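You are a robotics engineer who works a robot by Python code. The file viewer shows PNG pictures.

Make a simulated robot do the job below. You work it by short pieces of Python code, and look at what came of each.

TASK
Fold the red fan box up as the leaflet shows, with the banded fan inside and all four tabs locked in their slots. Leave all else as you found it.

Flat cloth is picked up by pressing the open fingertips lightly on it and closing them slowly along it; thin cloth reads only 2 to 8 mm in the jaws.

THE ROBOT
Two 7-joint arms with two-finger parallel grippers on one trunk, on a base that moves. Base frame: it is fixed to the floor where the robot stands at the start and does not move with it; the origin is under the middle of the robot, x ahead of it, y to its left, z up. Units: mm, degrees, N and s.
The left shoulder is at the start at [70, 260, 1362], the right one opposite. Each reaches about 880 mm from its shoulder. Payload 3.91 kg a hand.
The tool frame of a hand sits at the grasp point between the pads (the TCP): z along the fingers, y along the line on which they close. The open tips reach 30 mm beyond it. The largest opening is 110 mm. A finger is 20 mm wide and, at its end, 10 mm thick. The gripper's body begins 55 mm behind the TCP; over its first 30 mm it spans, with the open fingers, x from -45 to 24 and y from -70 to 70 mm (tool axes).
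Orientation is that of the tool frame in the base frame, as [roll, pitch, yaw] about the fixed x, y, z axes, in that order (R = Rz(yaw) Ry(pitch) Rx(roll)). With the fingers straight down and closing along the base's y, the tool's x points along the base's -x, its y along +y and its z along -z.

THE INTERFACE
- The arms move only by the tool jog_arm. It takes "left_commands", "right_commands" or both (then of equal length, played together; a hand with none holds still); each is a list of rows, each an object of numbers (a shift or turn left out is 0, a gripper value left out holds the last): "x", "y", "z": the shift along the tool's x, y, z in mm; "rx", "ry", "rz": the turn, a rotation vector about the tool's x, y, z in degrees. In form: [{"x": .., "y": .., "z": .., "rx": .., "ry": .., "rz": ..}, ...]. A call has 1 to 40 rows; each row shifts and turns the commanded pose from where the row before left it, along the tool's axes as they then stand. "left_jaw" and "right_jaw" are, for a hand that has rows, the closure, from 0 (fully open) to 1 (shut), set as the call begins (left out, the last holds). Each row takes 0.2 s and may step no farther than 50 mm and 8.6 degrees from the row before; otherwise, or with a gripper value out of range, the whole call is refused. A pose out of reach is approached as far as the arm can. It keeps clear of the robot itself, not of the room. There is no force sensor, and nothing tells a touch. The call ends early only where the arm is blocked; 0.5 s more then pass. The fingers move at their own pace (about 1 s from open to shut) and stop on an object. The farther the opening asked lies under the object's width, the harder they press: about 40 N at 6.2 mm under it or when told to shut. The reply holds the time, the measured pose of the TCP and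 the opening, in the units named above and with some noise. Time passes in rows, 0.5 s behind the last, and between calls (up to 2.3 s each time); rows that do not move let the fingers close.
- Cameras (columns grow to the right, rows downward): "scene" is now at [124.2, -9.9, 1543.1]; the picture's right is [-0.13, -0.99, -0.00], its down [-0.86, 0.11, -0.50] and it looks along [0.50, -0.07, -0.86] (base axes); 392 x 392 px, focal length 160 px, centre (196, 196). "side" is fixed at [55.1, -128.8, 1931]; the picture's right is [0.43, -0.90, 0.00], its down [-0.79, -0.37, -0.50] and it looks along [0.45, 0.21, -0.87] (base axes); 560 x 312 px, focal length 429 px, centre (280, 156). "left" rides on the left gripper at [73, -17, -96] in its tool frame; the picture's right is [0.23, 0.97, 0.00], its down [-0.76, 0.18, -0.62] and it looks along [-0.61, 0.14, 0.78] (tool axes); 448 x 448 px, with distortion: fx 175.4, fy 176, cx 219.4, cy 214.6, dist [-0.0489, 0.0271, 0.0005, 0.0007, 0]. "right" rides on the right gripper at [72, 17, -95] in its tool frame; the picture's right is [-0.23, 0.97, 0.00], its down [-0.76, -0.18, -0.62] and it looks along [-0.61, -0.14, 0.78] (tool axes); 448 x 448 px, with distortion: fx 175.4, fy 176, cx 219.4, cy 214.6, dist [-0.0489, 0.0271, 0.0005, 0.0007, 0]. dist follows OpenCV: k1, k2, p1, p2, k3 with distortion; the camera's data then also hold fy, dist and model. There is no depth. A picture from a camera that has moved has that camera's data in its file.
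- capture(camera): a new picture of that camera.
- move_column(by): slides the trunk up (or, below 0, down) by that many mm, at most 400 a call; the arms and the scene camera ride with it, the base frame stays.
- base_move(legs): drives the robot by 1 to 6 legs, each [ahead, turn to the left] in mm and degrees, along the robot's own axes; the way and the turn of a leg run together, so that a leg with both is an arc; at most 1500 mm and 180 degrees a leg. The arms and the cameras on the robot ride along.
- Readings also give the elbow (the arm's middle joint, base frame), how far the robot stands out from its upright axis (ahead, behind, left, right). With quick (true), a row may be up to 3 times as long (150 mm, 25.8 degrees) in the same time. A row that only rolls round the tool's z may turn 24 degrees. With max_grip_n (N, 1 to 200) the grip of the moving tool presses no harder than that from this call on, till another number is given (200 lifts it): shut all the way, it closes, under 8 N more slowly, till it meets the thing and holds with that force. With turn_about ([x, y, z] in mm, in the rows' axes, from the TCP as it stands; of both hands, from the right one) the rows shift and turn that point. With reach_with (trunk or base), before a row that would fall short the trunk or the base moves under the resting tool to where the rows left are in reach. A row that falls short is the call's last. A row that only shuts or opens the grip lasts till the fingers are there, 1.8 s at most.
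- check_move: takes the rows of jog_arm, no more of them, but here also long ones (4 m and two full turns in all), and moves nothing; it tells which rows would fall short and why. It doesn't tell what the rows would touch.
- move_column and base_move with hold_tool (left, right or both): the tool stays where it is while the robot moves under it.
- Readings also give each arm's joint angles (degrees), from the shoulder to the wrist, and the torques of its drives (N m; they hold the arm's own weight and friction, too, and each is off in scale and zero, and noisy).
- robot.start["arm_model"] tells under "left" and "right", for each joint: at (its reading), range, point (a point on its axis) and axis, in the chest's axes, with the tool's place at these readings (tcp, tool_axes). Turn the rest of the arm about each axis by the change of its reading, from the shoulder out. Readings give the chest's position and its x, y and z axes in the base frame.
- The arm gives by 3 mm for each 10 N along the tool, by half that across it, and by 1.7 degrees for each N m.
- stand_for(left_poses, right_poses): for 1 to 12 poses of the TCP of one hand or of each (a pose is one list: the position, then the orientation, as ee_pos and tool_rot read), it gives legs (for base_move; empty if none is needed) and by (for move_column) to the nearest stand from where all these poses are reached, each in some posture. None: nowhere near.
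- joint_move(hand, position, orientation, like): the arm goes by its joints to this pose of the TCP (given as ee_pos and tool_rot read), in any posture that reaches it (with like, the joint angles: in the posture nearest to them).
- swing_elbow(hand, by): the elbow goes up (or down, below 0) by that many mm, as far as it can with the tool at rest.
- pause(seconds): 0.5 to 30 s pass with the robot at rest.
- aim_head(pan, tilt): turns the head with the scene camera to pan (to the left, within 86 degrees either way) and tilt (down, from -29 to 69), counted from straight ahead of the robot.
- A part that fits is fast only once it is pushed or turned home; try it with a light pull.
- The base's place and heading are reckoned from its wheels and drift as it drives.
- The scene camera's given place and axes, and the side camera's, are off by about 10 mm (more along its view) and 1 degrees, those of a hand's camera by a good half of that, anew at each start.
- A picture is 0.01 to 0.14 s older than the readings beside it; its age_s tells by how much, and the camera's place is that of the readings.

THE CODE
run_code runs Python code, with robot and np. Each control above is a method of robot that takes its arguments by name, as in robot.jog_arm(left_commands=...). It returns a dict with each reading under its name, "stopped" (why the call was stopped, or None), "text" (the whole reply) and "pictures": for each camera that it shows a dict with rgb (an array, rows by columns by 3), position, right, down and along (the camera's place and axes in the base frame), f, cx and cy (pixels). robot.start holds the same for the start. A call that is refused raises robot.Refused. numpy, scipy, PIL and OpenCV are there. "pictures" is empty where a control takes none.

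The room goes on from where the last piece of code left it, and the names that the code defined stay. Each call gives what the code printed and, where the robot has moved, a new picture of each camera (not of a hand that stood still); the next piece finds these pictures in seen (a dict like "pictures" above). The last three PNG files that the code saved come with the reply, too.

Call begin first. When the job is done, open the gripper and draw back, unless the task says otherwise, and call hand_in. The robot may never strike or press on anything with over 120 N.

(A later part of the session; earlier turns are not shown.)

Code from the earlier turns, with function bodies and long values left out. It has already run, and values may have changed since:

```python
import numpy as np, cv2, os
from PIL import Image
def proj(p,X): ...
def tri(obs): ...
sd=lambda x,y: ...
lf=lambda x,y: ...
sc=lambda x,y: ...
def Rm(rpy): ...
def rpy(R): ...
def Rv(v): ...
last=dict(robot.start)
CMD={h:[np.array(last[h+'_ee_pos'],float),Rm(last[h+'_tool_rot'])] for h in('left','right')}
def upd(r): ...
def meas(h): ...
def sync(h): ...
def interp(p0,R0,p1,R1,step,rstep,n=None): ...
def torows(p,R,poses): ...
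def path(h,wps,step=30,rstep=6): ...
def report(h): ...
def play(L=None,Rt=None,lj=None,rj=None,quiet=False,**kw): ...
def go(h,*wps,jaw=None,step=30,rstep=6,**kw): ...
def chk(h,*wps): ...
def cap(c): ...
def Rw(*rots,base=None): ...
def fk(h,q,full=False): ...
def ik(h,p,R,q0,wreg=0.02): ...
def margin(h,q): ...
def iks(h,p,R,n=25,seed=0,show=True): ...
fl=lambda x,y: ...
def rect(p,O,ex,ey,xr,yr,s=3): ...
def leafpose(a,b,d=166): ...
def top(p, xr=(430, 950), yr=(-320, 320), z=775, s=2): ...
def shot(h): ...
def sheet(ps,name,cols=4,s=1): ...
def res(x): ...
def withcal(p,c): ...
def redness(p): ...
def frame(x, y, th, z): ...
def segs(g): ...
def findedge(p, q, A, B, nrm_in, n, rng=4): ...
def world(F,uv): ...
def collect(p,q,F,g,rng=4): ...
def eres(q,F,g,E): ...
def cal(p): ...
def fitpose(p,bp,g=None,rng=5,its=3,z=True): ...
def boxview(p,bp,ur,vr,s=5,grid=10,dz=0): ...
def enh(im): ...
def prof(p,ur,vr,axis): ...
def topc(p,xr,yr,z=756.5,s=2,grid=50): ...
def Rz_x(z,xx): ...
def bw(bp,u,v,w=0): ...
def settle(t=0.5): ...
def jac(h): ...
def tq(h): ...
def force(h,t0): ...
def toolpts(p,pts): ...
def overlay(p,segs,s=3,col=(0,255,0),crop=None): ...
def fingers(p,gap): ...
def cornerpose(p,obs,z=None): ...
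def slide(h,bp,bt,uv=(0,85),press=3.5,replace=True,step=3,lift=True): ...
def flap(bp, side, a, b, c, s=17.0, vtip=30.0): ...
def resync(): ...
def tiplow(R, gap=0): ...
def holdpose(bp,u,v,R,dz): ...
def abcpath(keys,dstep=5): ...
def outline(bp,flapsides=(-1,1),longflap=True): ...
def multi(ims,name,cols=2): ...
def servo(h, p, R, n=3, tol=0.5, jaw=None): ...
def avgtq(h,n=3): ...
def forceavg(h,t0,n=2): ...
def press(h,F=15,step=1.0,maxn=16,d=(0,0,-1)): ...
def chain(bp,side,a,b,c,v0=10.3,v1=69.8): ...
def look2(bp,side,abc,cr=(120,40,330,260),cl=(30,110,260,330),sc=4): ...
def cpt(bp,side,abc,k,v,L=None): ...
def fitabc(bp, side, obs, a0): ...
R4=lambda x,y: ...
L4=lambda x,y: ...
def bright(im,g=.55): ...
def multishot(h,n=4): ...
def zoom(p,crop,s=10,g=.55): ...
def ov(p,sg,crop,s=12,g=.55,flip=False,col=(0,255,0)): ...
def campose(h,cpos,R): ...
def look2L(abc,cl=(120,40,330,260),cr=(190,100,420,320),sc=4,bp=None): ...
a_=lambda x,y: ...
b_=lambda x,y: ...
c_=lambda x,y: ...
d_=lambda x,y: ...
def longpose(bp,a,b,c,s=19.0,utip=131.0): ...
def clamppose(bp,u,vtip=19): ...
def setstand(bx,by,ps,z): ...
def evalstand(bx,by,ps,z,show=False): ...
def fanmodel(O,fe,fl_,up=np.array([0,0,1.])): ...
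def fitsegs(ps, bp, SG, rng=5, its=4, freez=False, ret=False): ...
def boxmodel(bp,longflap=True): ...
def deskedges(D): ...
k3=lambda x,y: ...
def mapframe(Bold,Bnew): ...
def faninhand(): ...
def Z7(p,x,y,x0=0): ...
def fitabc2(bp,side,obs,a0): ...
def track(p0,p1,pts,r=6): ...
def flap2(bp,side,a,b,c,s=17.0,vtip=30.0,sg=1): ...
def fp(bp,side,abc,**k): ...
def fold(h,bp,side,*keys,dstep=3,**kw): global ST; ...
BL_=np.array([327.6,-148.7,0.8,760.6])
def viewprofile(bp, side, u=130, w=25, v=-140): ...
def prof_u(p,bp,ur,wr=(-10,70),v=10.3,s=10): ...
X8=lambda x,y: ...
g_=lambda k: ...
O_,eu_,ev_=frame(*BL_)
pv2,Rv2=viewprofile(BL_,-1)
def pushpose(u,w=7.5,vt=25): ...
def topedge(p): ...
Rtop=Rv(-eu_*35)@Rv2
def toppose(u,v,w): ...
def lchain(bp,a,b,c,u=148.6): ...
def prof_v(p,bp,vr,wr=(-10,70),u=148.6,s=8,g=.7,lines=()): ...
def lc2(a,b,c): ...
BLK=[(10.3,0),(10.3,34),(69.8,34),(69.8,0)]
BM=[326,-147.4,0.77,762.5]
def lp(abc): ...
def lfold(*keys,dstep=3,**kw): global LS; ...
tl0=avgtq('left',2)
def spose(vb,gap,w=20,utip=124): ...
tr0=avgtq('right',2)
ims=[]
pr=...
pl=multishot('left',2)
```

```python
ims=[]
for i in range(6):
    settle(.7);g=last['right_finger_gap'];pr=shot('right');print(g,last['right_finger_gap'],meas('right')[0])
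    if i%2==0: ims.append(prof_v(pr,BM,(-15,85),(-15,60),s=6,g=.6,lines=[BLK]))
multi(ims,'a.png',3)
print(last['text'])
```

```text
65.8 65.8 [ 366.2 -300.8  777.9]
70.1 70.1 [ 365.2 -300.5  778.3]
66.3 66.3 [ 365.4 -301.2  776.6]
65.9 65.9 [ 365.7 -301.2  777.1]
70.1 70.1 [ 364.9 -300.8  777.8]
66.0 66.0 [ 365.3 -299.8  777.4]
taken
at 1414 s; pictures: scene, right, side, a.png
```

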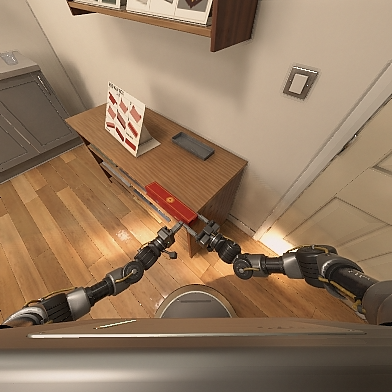

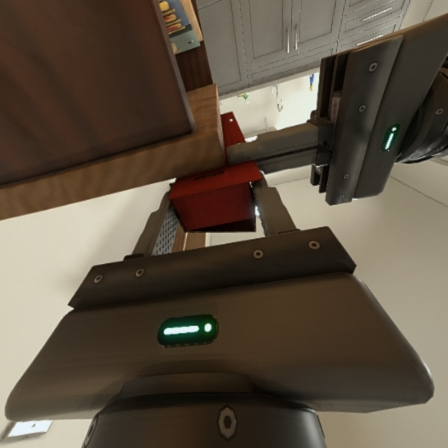

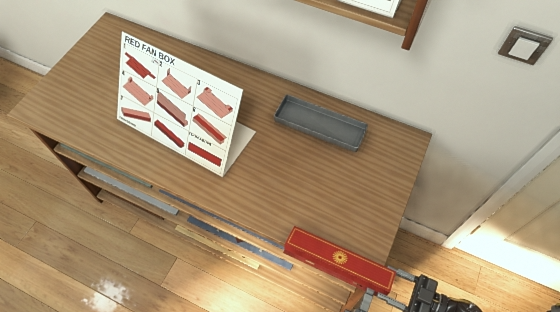

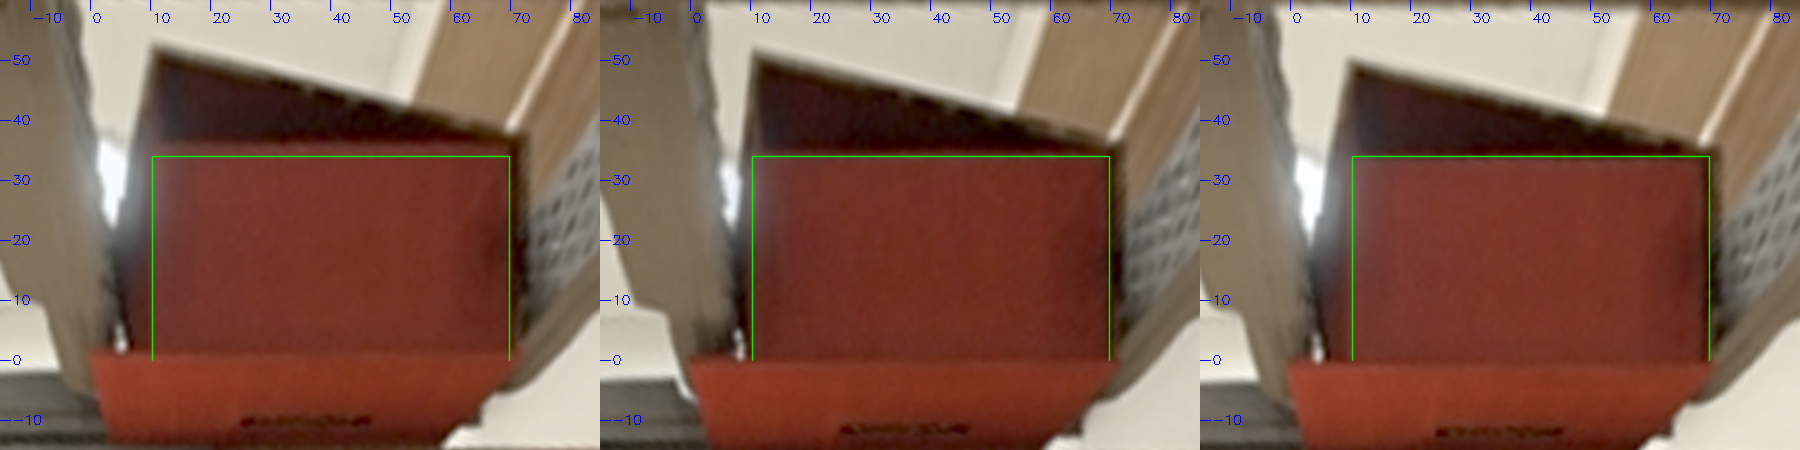

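```python
go('right',spose(70.5,66,15.5),jaw=1-66/110,step=2,max_grip_n=200);ims=[]
for i in range(6):
    settle(.7);pr=shot('right');print(last['right_finger_gap'],meas('right')[0])
    if i%2==0: ims.append(prof_v(pr,BM,(-15,85),(-15,60),s=6,g=.6,lines=[BLK]))
multi(ims,'a.png',3)
print(forceavg('right',tr0),forceavg('left',tl0))
```

```text
right pos [ 365.3 -299.8  777.2] err [-1.6  1.1  1.5] roterr [-0.1  0.2 -0.2] gap 66.7 q [  30.9   19.6 -105.6   75.8   50.6    4.9   47.1]
66.7 [ 365.2 -300.   777.3]
66.7 [ 365.1 -299.9  777.3]
66.7 [ 365.1 -299.9  777.3]
66.7 [ 365.1 -299.9  777.3]
66.7 [ 365.1 -299.9  777.3]
66.7 [ 365.1 -299.9  777.3]
[ 2.9 -0.   0.3] [-2.  -0.6  0.3]
at 1422 s; pictures: scene, right, side, a.png
```

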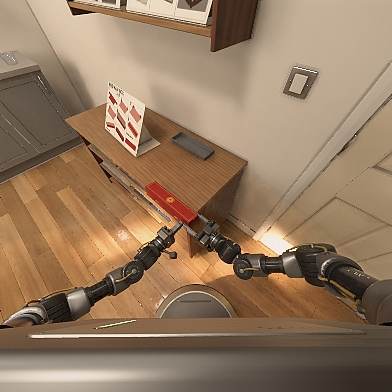

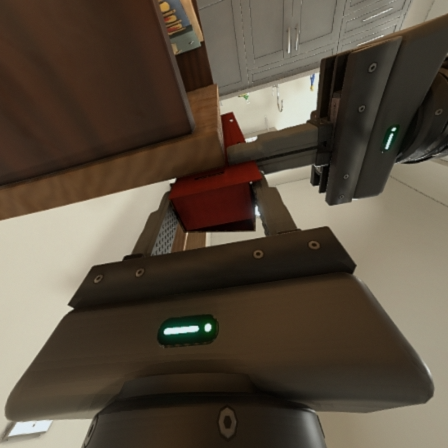

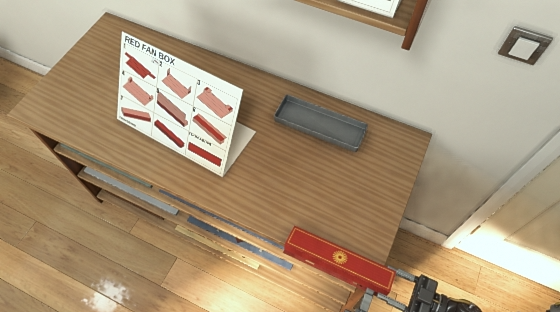

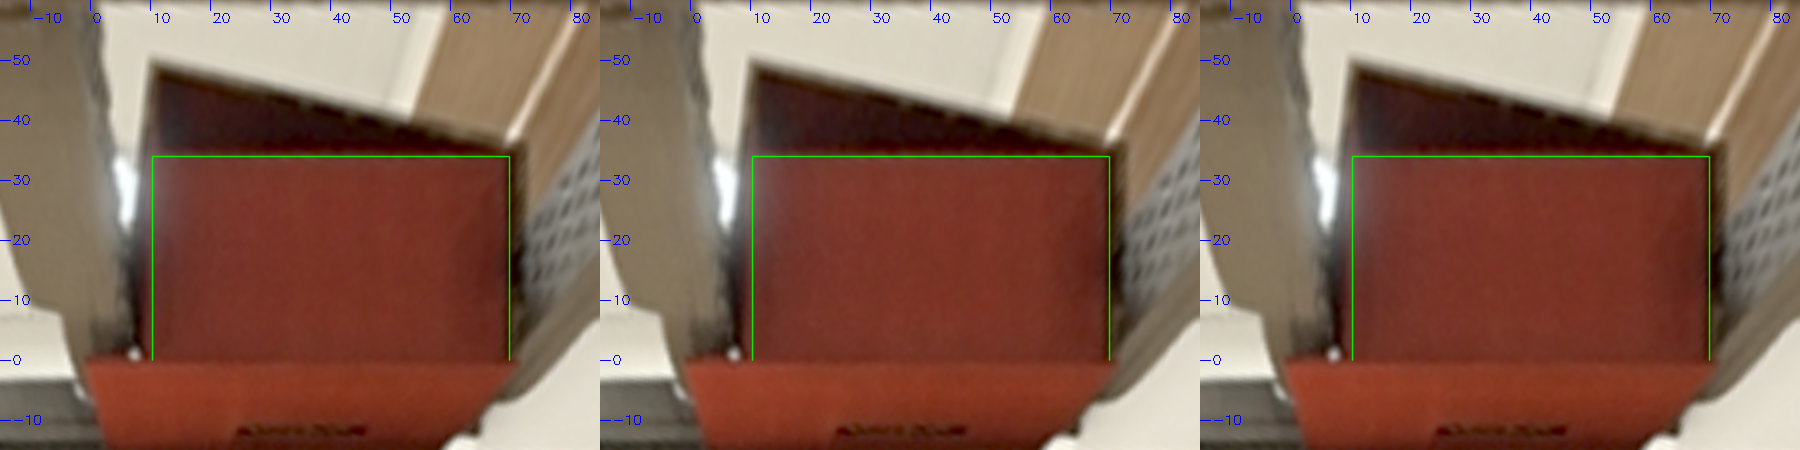

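```python
pL,RL=CMD['left']
go('left',pL+[0,0,-1.2],jaw=1-6.5/110,max_grip_n=200);settle(1)
go('left',pL+[0,0,-1.2]-45*ev_,step=6);settle(.5)
pr=multishot('right',3);pl=multishot('left',2)
multi([prof_v(pr,BM,(-15,85),(-15,60),s=8,g=.6,lines=[BLK]),zoom(pl,(130,110,290,290),4,.7),zoom(pr,(190,100,280,200),8,.6)[::-1,::-1]],'a.png',2)
```

```text
left pos [ 319.8 -252.3  762.9] err [ 1.8 -0.5  3.8] roterr [0. 0. 0.] gap 6.7 q [  5.9  23.8 -58.2  81.8  18.3  19.1 114.4]
left pos [ 273.1 -252.8  762.2] err [ 0.1 -0.3  3.1] roterr [-0.   0.1 -0. ] gap 6.7 q [  1.2  28.4 -57.5  86.5  19.5  20.8 114. ]
at 1426 s; pictures: scene, right, left, side, a.png
```

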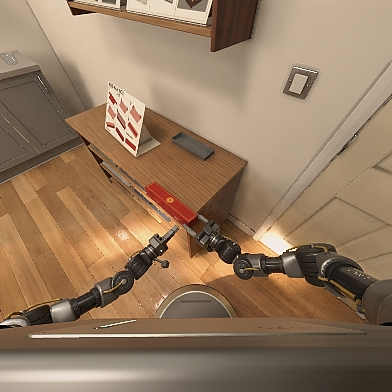

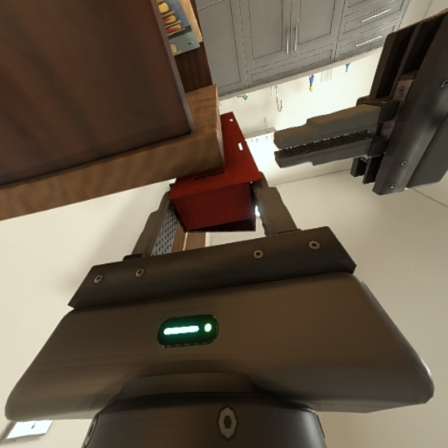

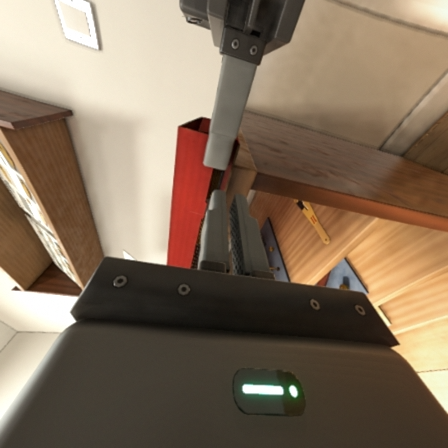

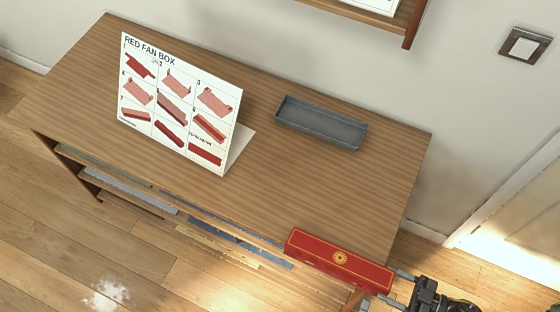

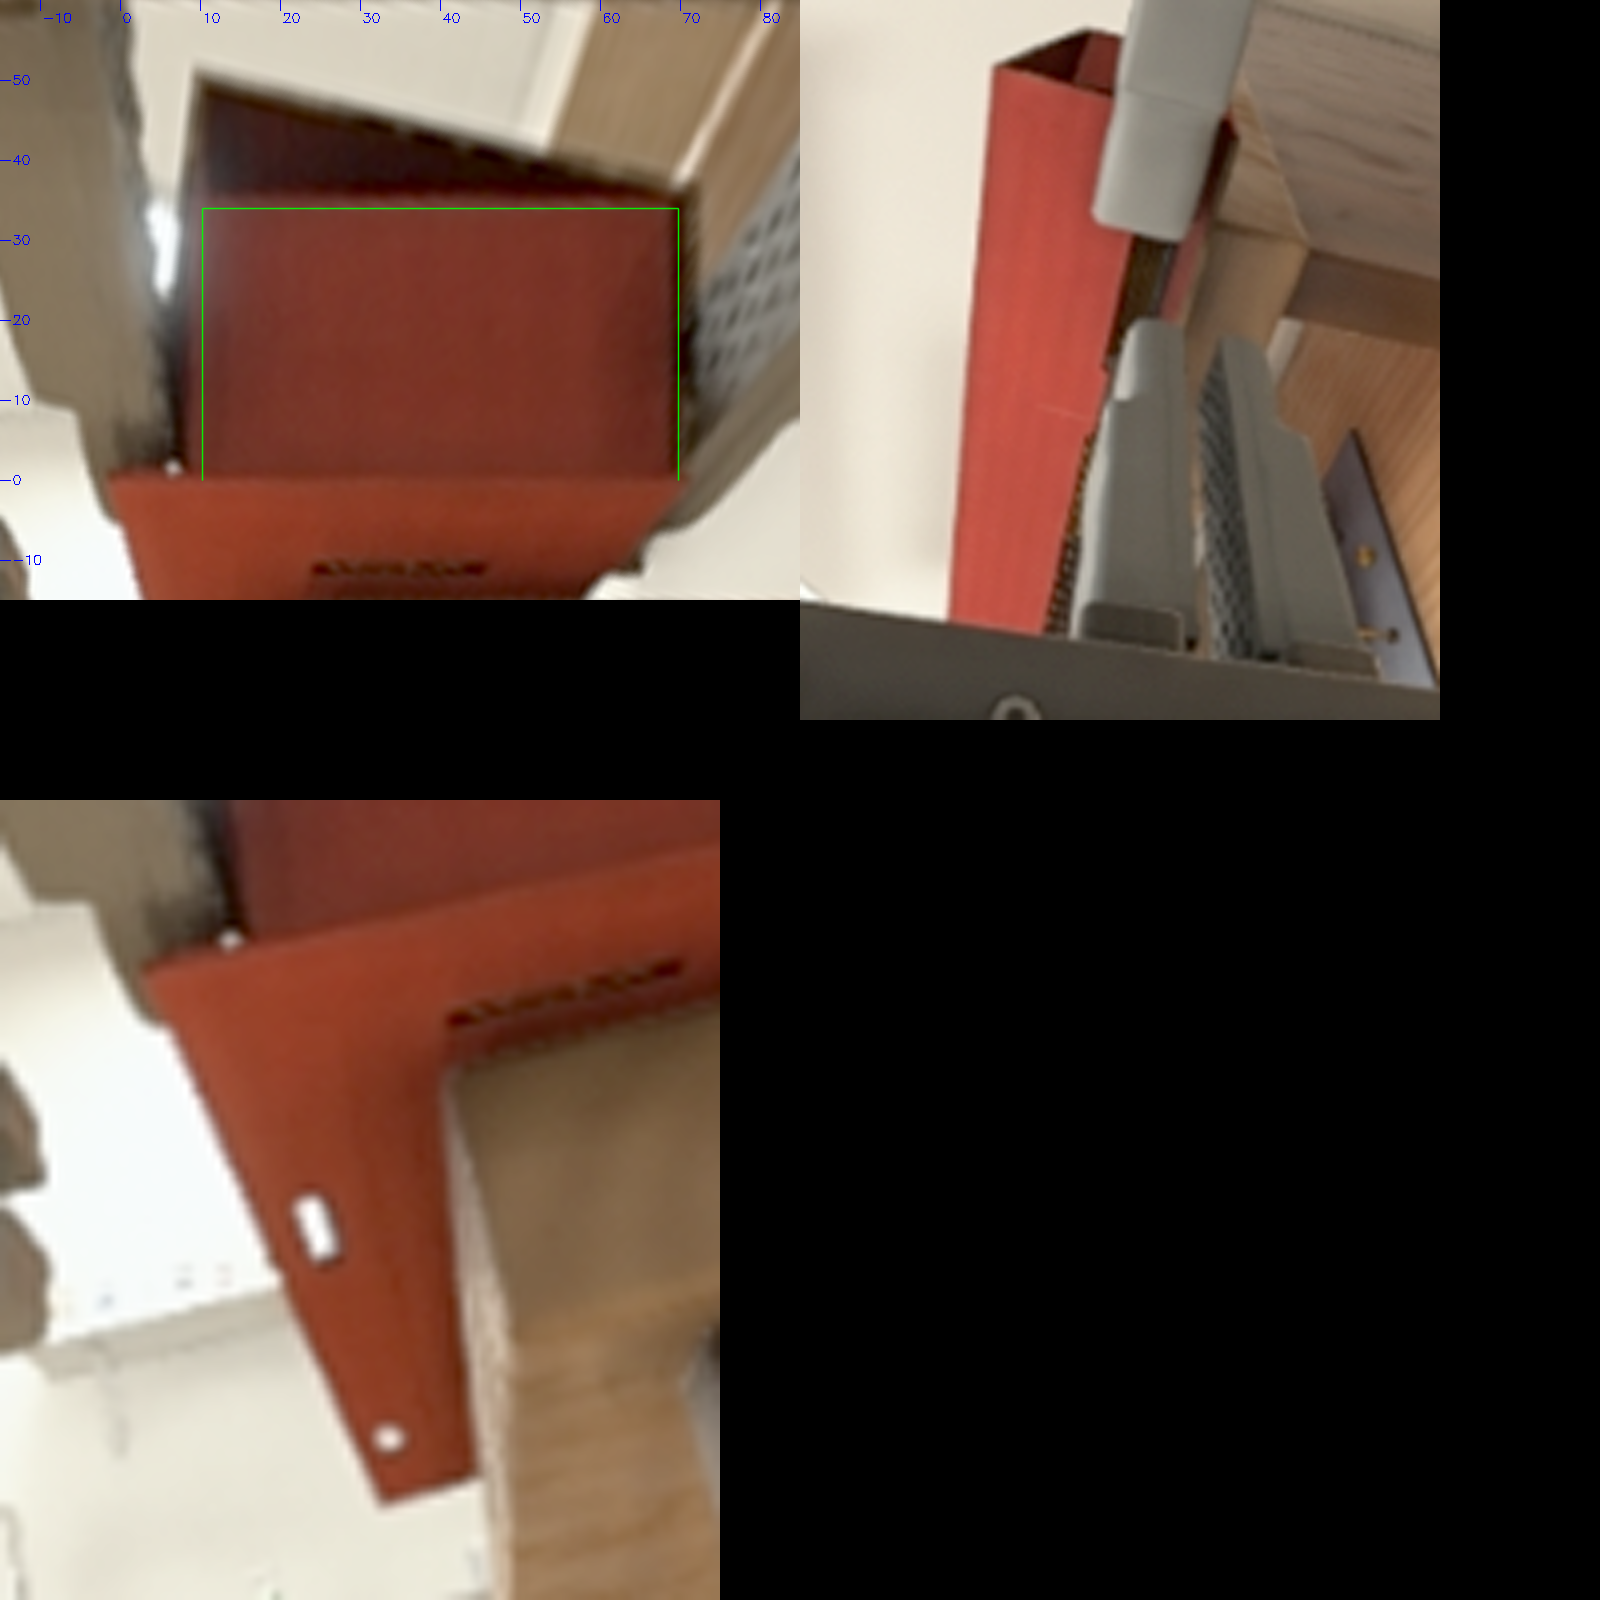

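```python
pL,RL=CMD['left']
go('left',pL-30*ev_-60*eu_+[0,0,30],jaw=1,step=20,quiet=True)
go('left',(toppose(0,-50,70),Rtop),toppose(0,28,60),step=20,rstep=8)
go('left',toppose(0,28,49),step=4);settle(1)
pl=multishot('left',3)
im=prof_u(pl,BL_,(-160,160),(-15,65),v=6.5,s=6);Image.fromarray(im).save('a.png')
```

```text
left pos [ 338.5 -149.1  847.9] err [ 1.7 -0.5  1.9] roterr [0.1 0.1 0.1] gap 0.0 q [ 36.8  41.7 -69.3 105.3 -13.3 -29.9  58.9]
left pos [ 337.5 -150.   837.8] err [ 0.7 -1.4  2.8] roterr [0.1 0.1 0.2] gap 0.0 q [ 35.8  41.2 -69.5 103.9 -12.  -28.9  57.4]
at 1433 s; pictures: scene, right, left, side, a.png
```

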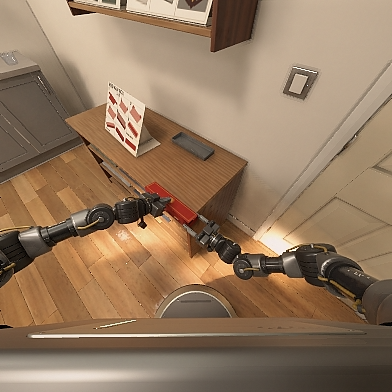

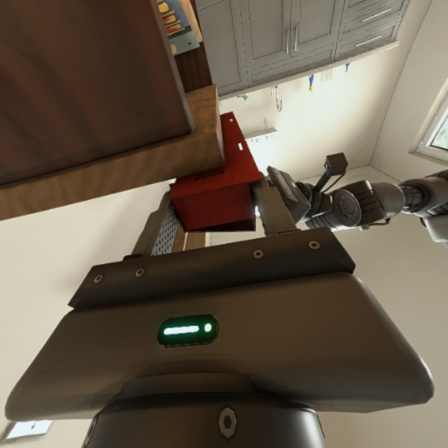

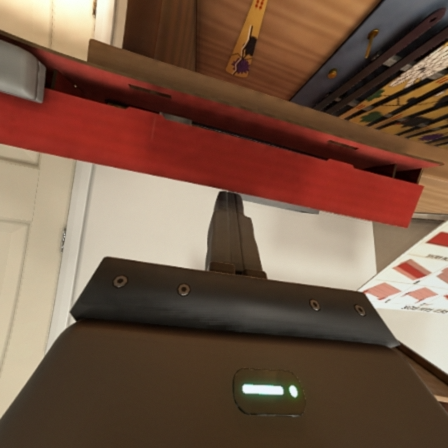

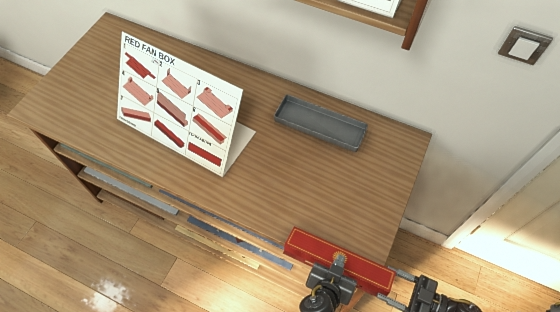

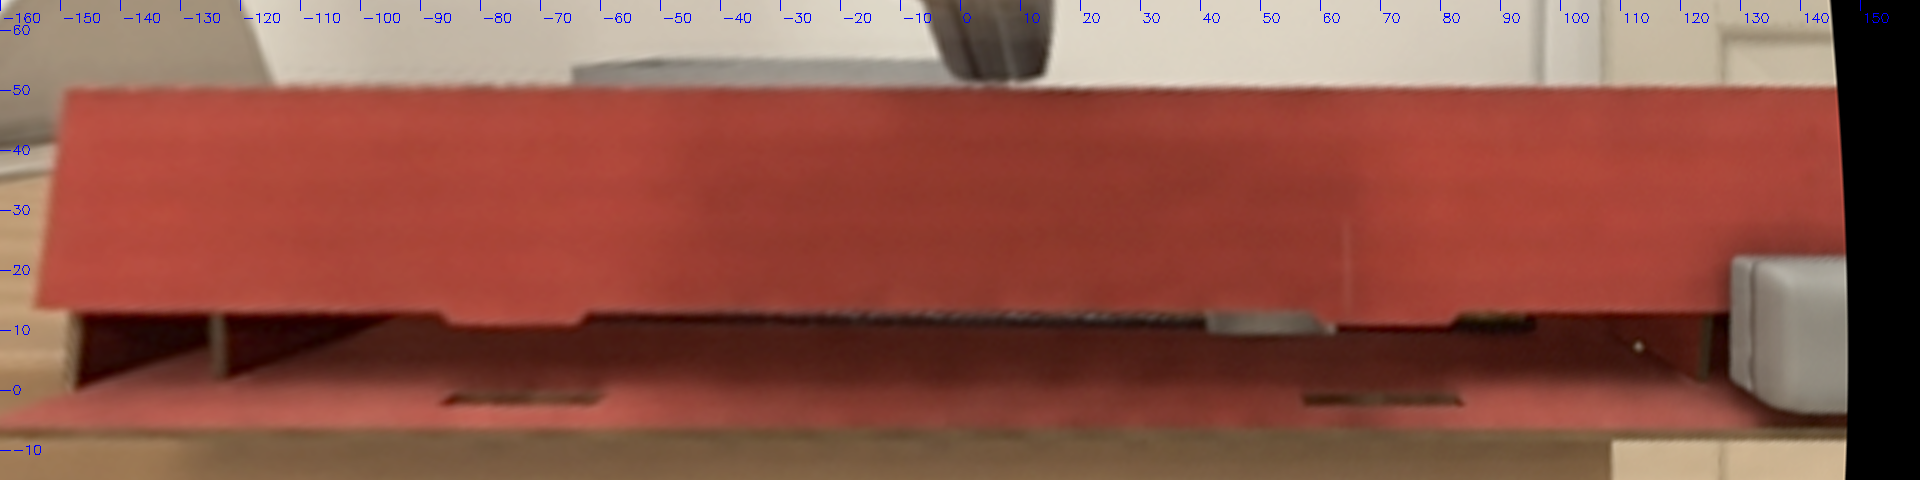

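```python
tl1=avgtq('left',2);tr1=avgtq('right',2);ims=[]
for w in (43,40,37,35):
    go('left',toppose(0,27,w),step=1.5,quiet=True);f=forceavg('left',tl1,1);print(w,f,forceavg('right',tr1,1),last['right_finger_gap'])
    pl=multishot('left',2);ims.append(prof_u(pl,BL_,(-160,160),(-12,45),v=6.5,s=6))
    if f[2]>14: break
multi(ims,'a.png',1)
pr=multishot('right',3)
multi([prof_v(pr,BM,(-15,85),(-15,60),s=8,g=.6,lines=[BLK]),zoom(pr,(190,100,280,200),8,.6)[::-1,::-1]],'b.png',2)
```

```text
43 [1.9 0.3 3. ] [-0.9 -0.6 -1.2] 66.6
40 [-0.6 -0.1  0.1] [ 0.1 -1.1  2. ] 66.3
37 [ 1.  -0.1  0.3] [-0.4 -0.   0.4] 66.2
35 [2.7 0.3 0.3] [-0.   0.2  0.2] 66.1
at 1443 s; pictures: scene, left, side, a.png, b.png
```

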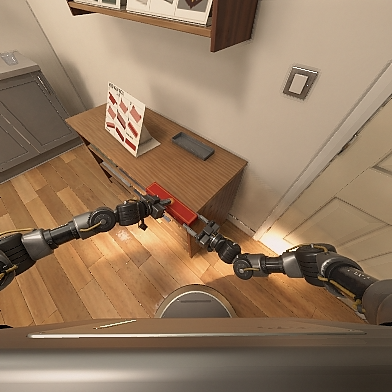

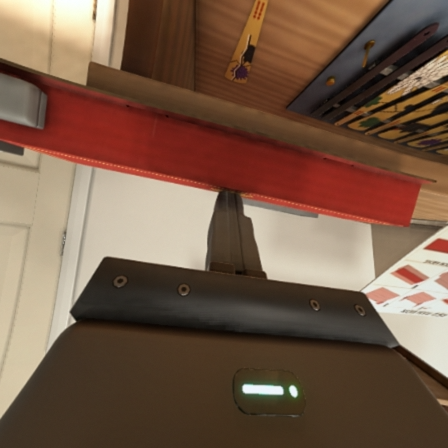

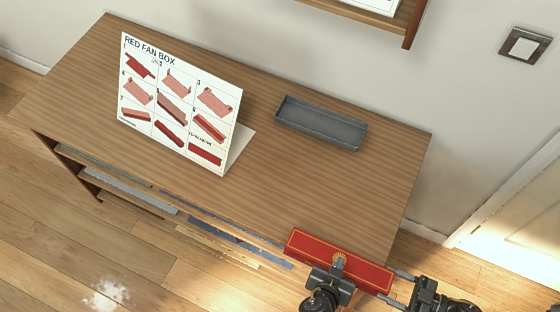

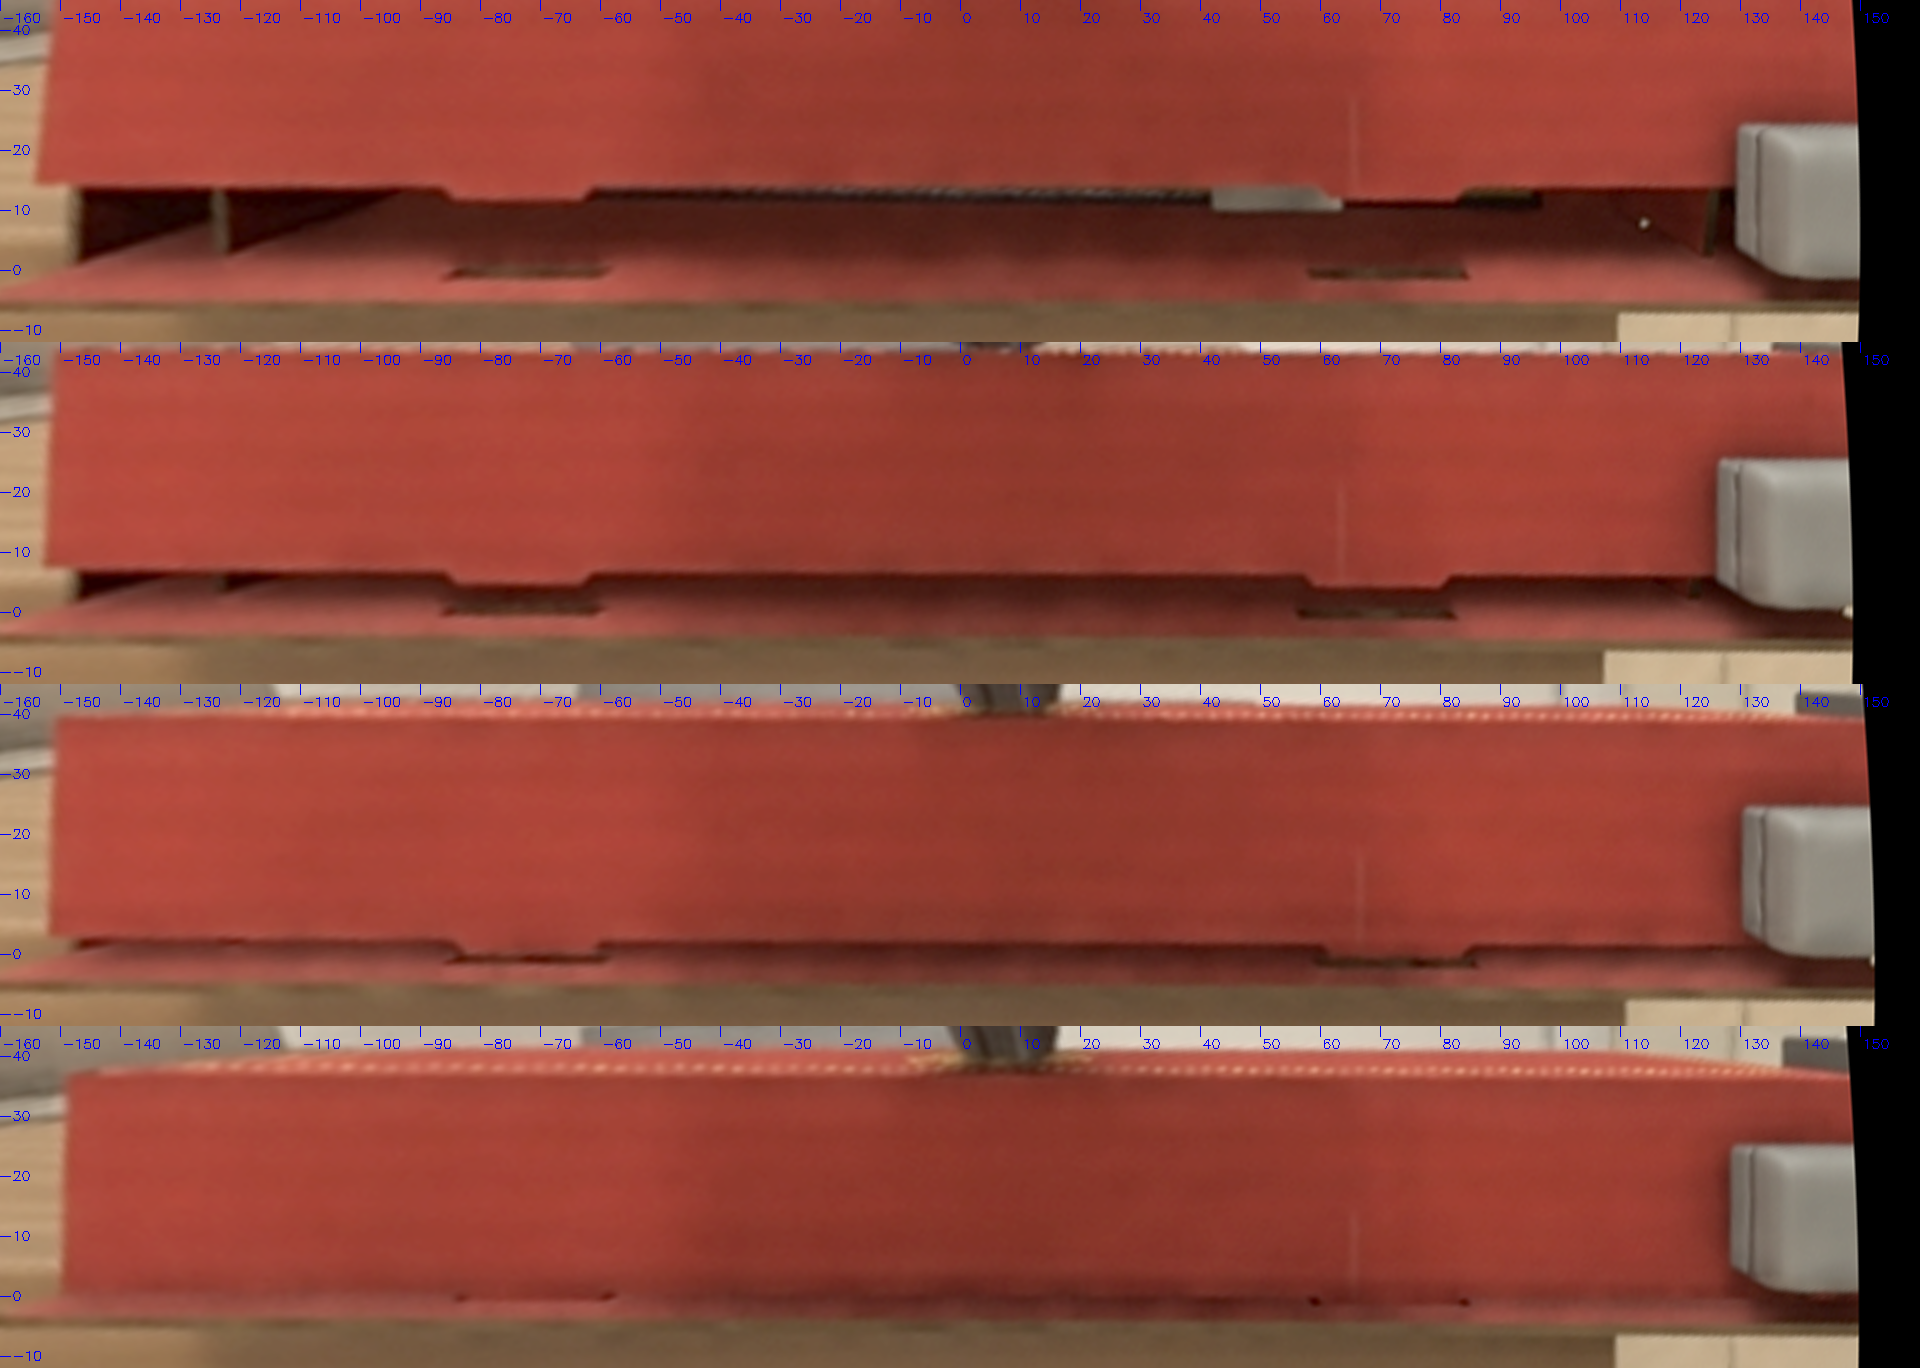

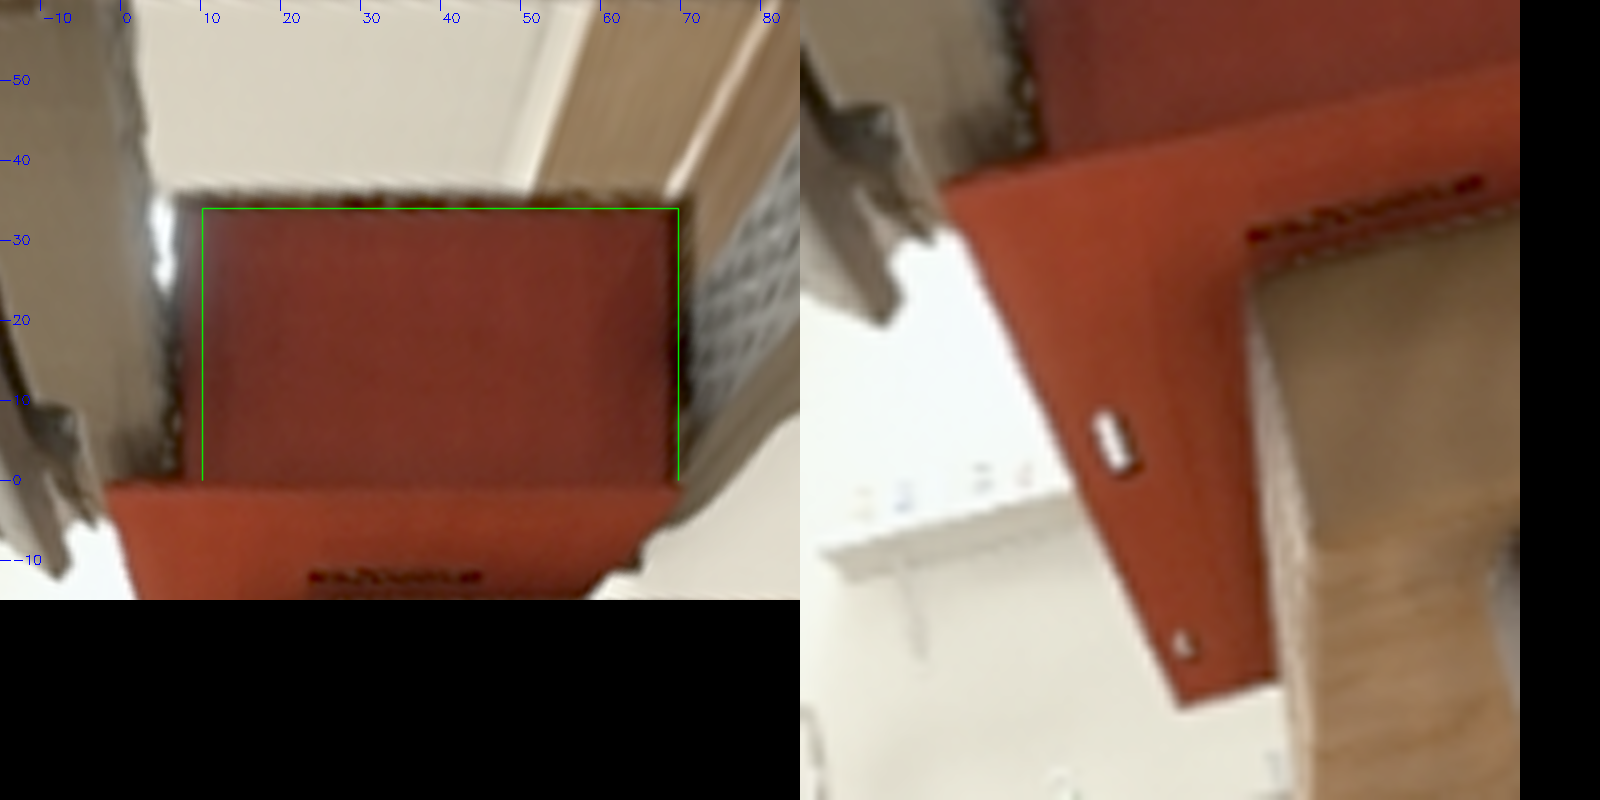

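```python
t0=press('left',F=8,step=1.2,maxn=8)
pl=multishot('left',3);ims=[prof_u(pl,BL_,(-160,160),(-12,45),v=6.5,s=6)]
go('right',CMD['right'][0],jaw=1-84/110);settle(1.5)
pl=multishot('left',3);ims+=[prof_u(pl,BL_,(-160,160),(-12,45),v=6.5,s=6)]
pr1=multishot('right',3)
go('left',toppose(0,27,42),step=2);settle(2)
pl=multishot('left',3);ims+=[prof_u(pl,BL_,(-160,160),(-12,45),v=6.5,s=6)]
pr=multishot('right',3)
multi(ims,'a.png',1)
multi([prof_v(pr1,BM,(-15,85),(-15,60),s=6,g=.6),prof_v(pr,BM,(-15,85),(-15,60),s=6,g=.6),zoom(pr,(190,100,280,200),7,.6)[::-1,::-1]],'b.png',3)
```

```text
[ 335.8 -148.6  819.8] [ 335.9 -150.7  823.1] [0.8 0.2 0.5]
[ 335.8 -148.6  818.6] [ 336.1 -149.3  824. ] [-0.4 -0.   3.8]
[ 335.8 -148.6  817.4] [ 335.7 -149.8  823.8] [1.7 0.7 4.9]
[ 335.8 -148.6  816.2] [ 336.4 -149.4  823.7] [0.  0.5 7.7]
[ 335.8 -148.6  815. ] [ 336.2 -149.9  823.1] [1.4 1.1 8.8]
right pos [ 365.4 -300.5  778.4] err [-1.5  0.4  2.7] roterr [ 0.   0.2 -0.1] gap 83.8 q [  30.9   19.6 -105.6   75.9   50.5    5.    47. ]
left pos [ 336.6 -149.8  829.3] err [ 0.8 -1.2  1.3] roterr [0.1 0.2 0.2] gap 0.0 q [ 34.9  41.  -69.3 103.  -11.2 -28.2  56.3]
at 1455 s; pictures: scene, right, left, side, a.png, b.png
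```

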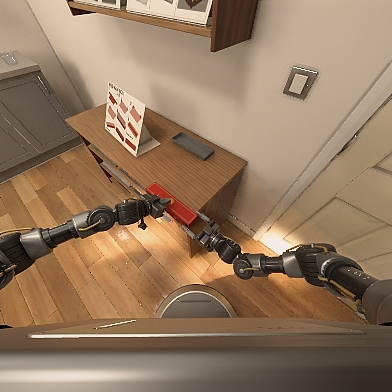

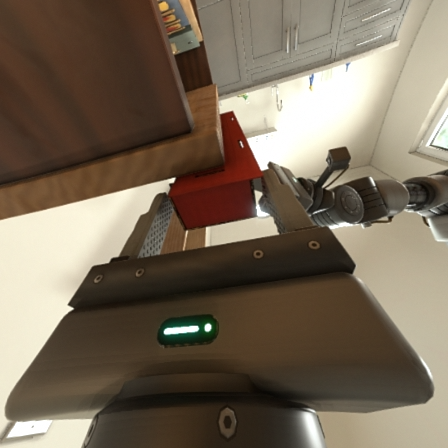

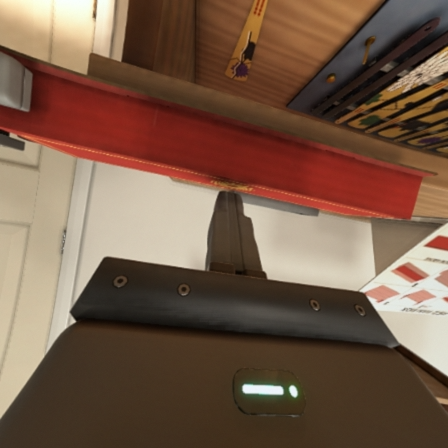

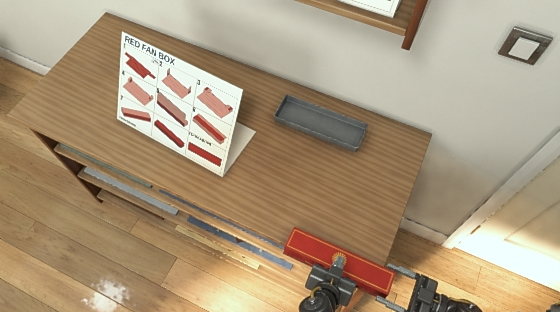

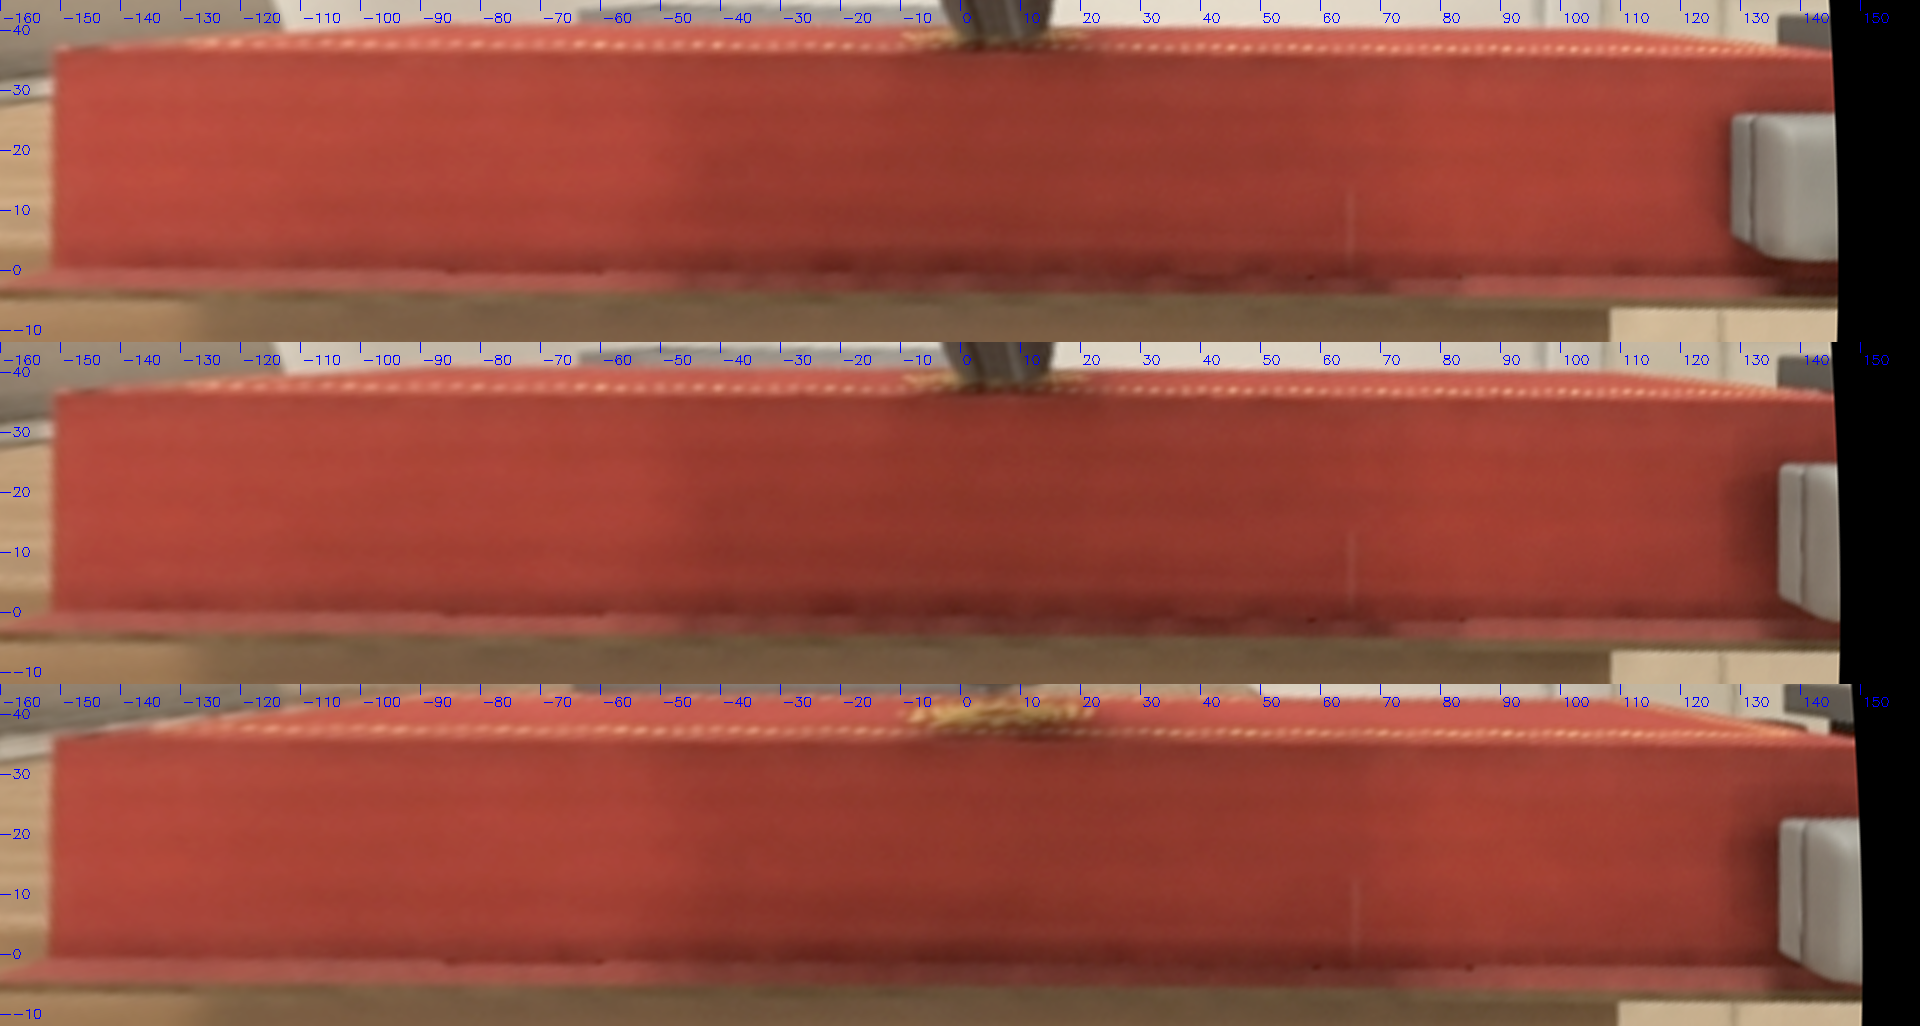

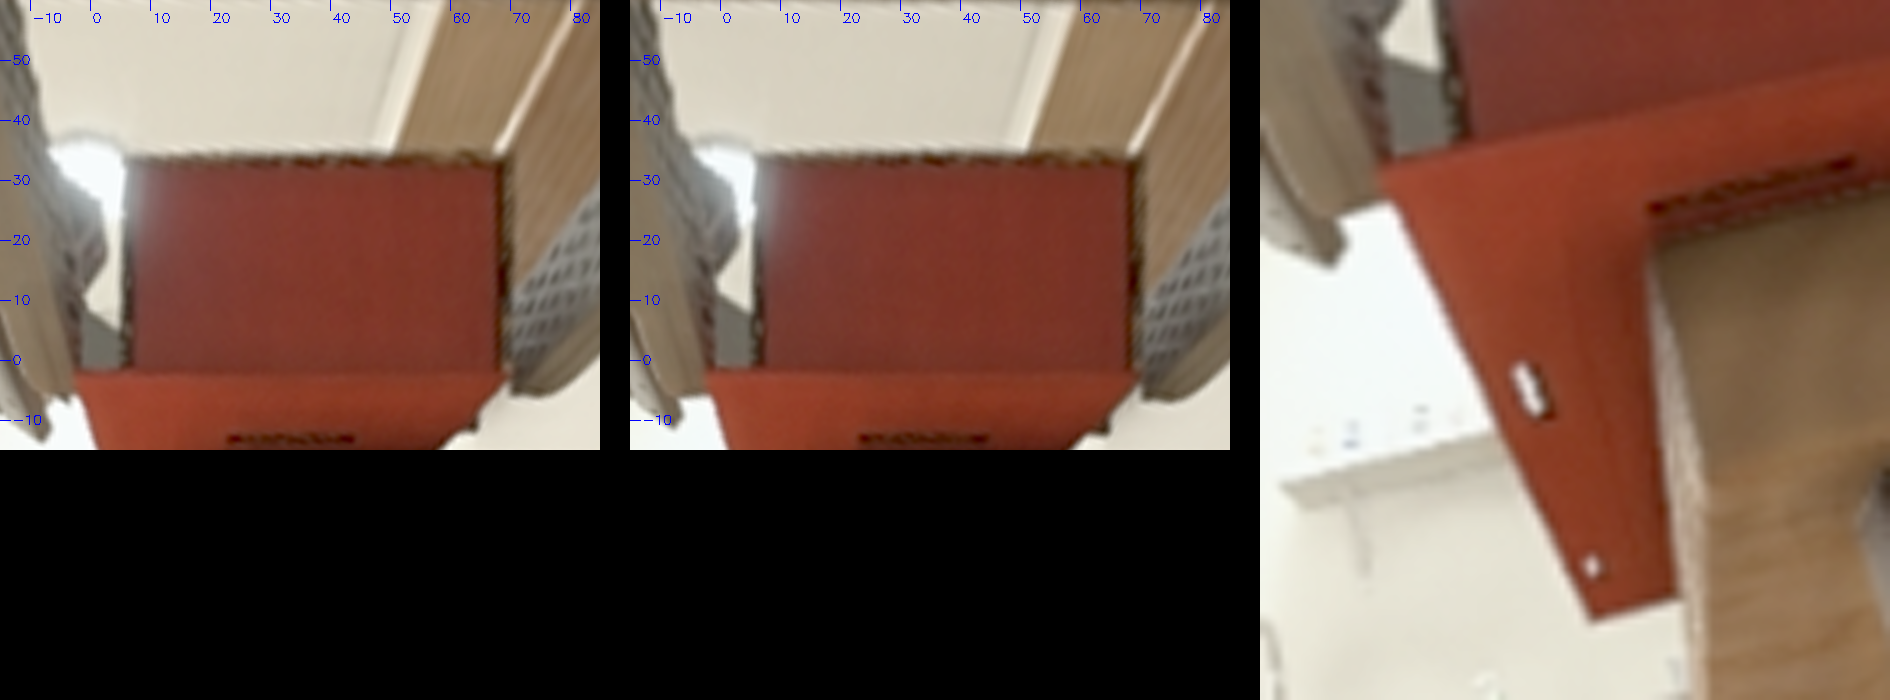

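```python
plA=pl;prB=pr
settle(30);settle(30)
pl=multishot('left',4);pr=multishot('right',4)
multi([prof_u(pl,BL_,(-160,160),(-12,45),v=6.5,s=6),np.hstack([prof_v(pr,BM,(-15,85),(-20,45),s=9,g=.6),zoom(pr,(180,140,280,205),9,.5)[::-1,::-1]])],'a.png',1)
go('right',CMD['right'][0]+60*eu_,step=10)
go('left',toppose(0,20,60),toppose(0,-70,50),step=15)
pcam,_=campose('left',bw(BL_,0,-140,-75),Rv2);print(pcam)
go('left',(pcam,Rv2),step=15);settle(1)
pl=multishot('left',6)
O2,eu2,ev2=frame(*BL_);q=dict(cal(pl));q['rgb']=bright(pl['rgb'],.5)
Image.fromarray(rect(q,O2-[0,0,1.9],eu2,ev2,(-160,160),(-12,32),6)).save('b.png')
```

```text
right pos [ 365.9 -362.   777.5] err [-1.8 -1.1  1.8] roterr [-0.1  0.2  0. ] gap 83.8 q [  28.    26.8 -107.1   83.6   53.5    7.1   43.3]
left pos [ 237.7 -151.3  839.8] err [-1.1 -1.4  3.8] roterr [0.2 0.2 0.2] gap 0.0 q [ 27.1  54.3 -69.7 115.5  -4.3 -26.7  53.5]
[ 283.4 -132.3  758.6]
left pos [ 284.1 -133.6  759.1] err [ 0.7 -1.3  0.5] roterr [ 0.1 -0.4  0.1] gap 0.0 q [ 14.8  33.1 -64.7  72.4  25.2  28.2  41.7]
at 1522 s; pictures: scene, right, left, side, a.png, b.png
```

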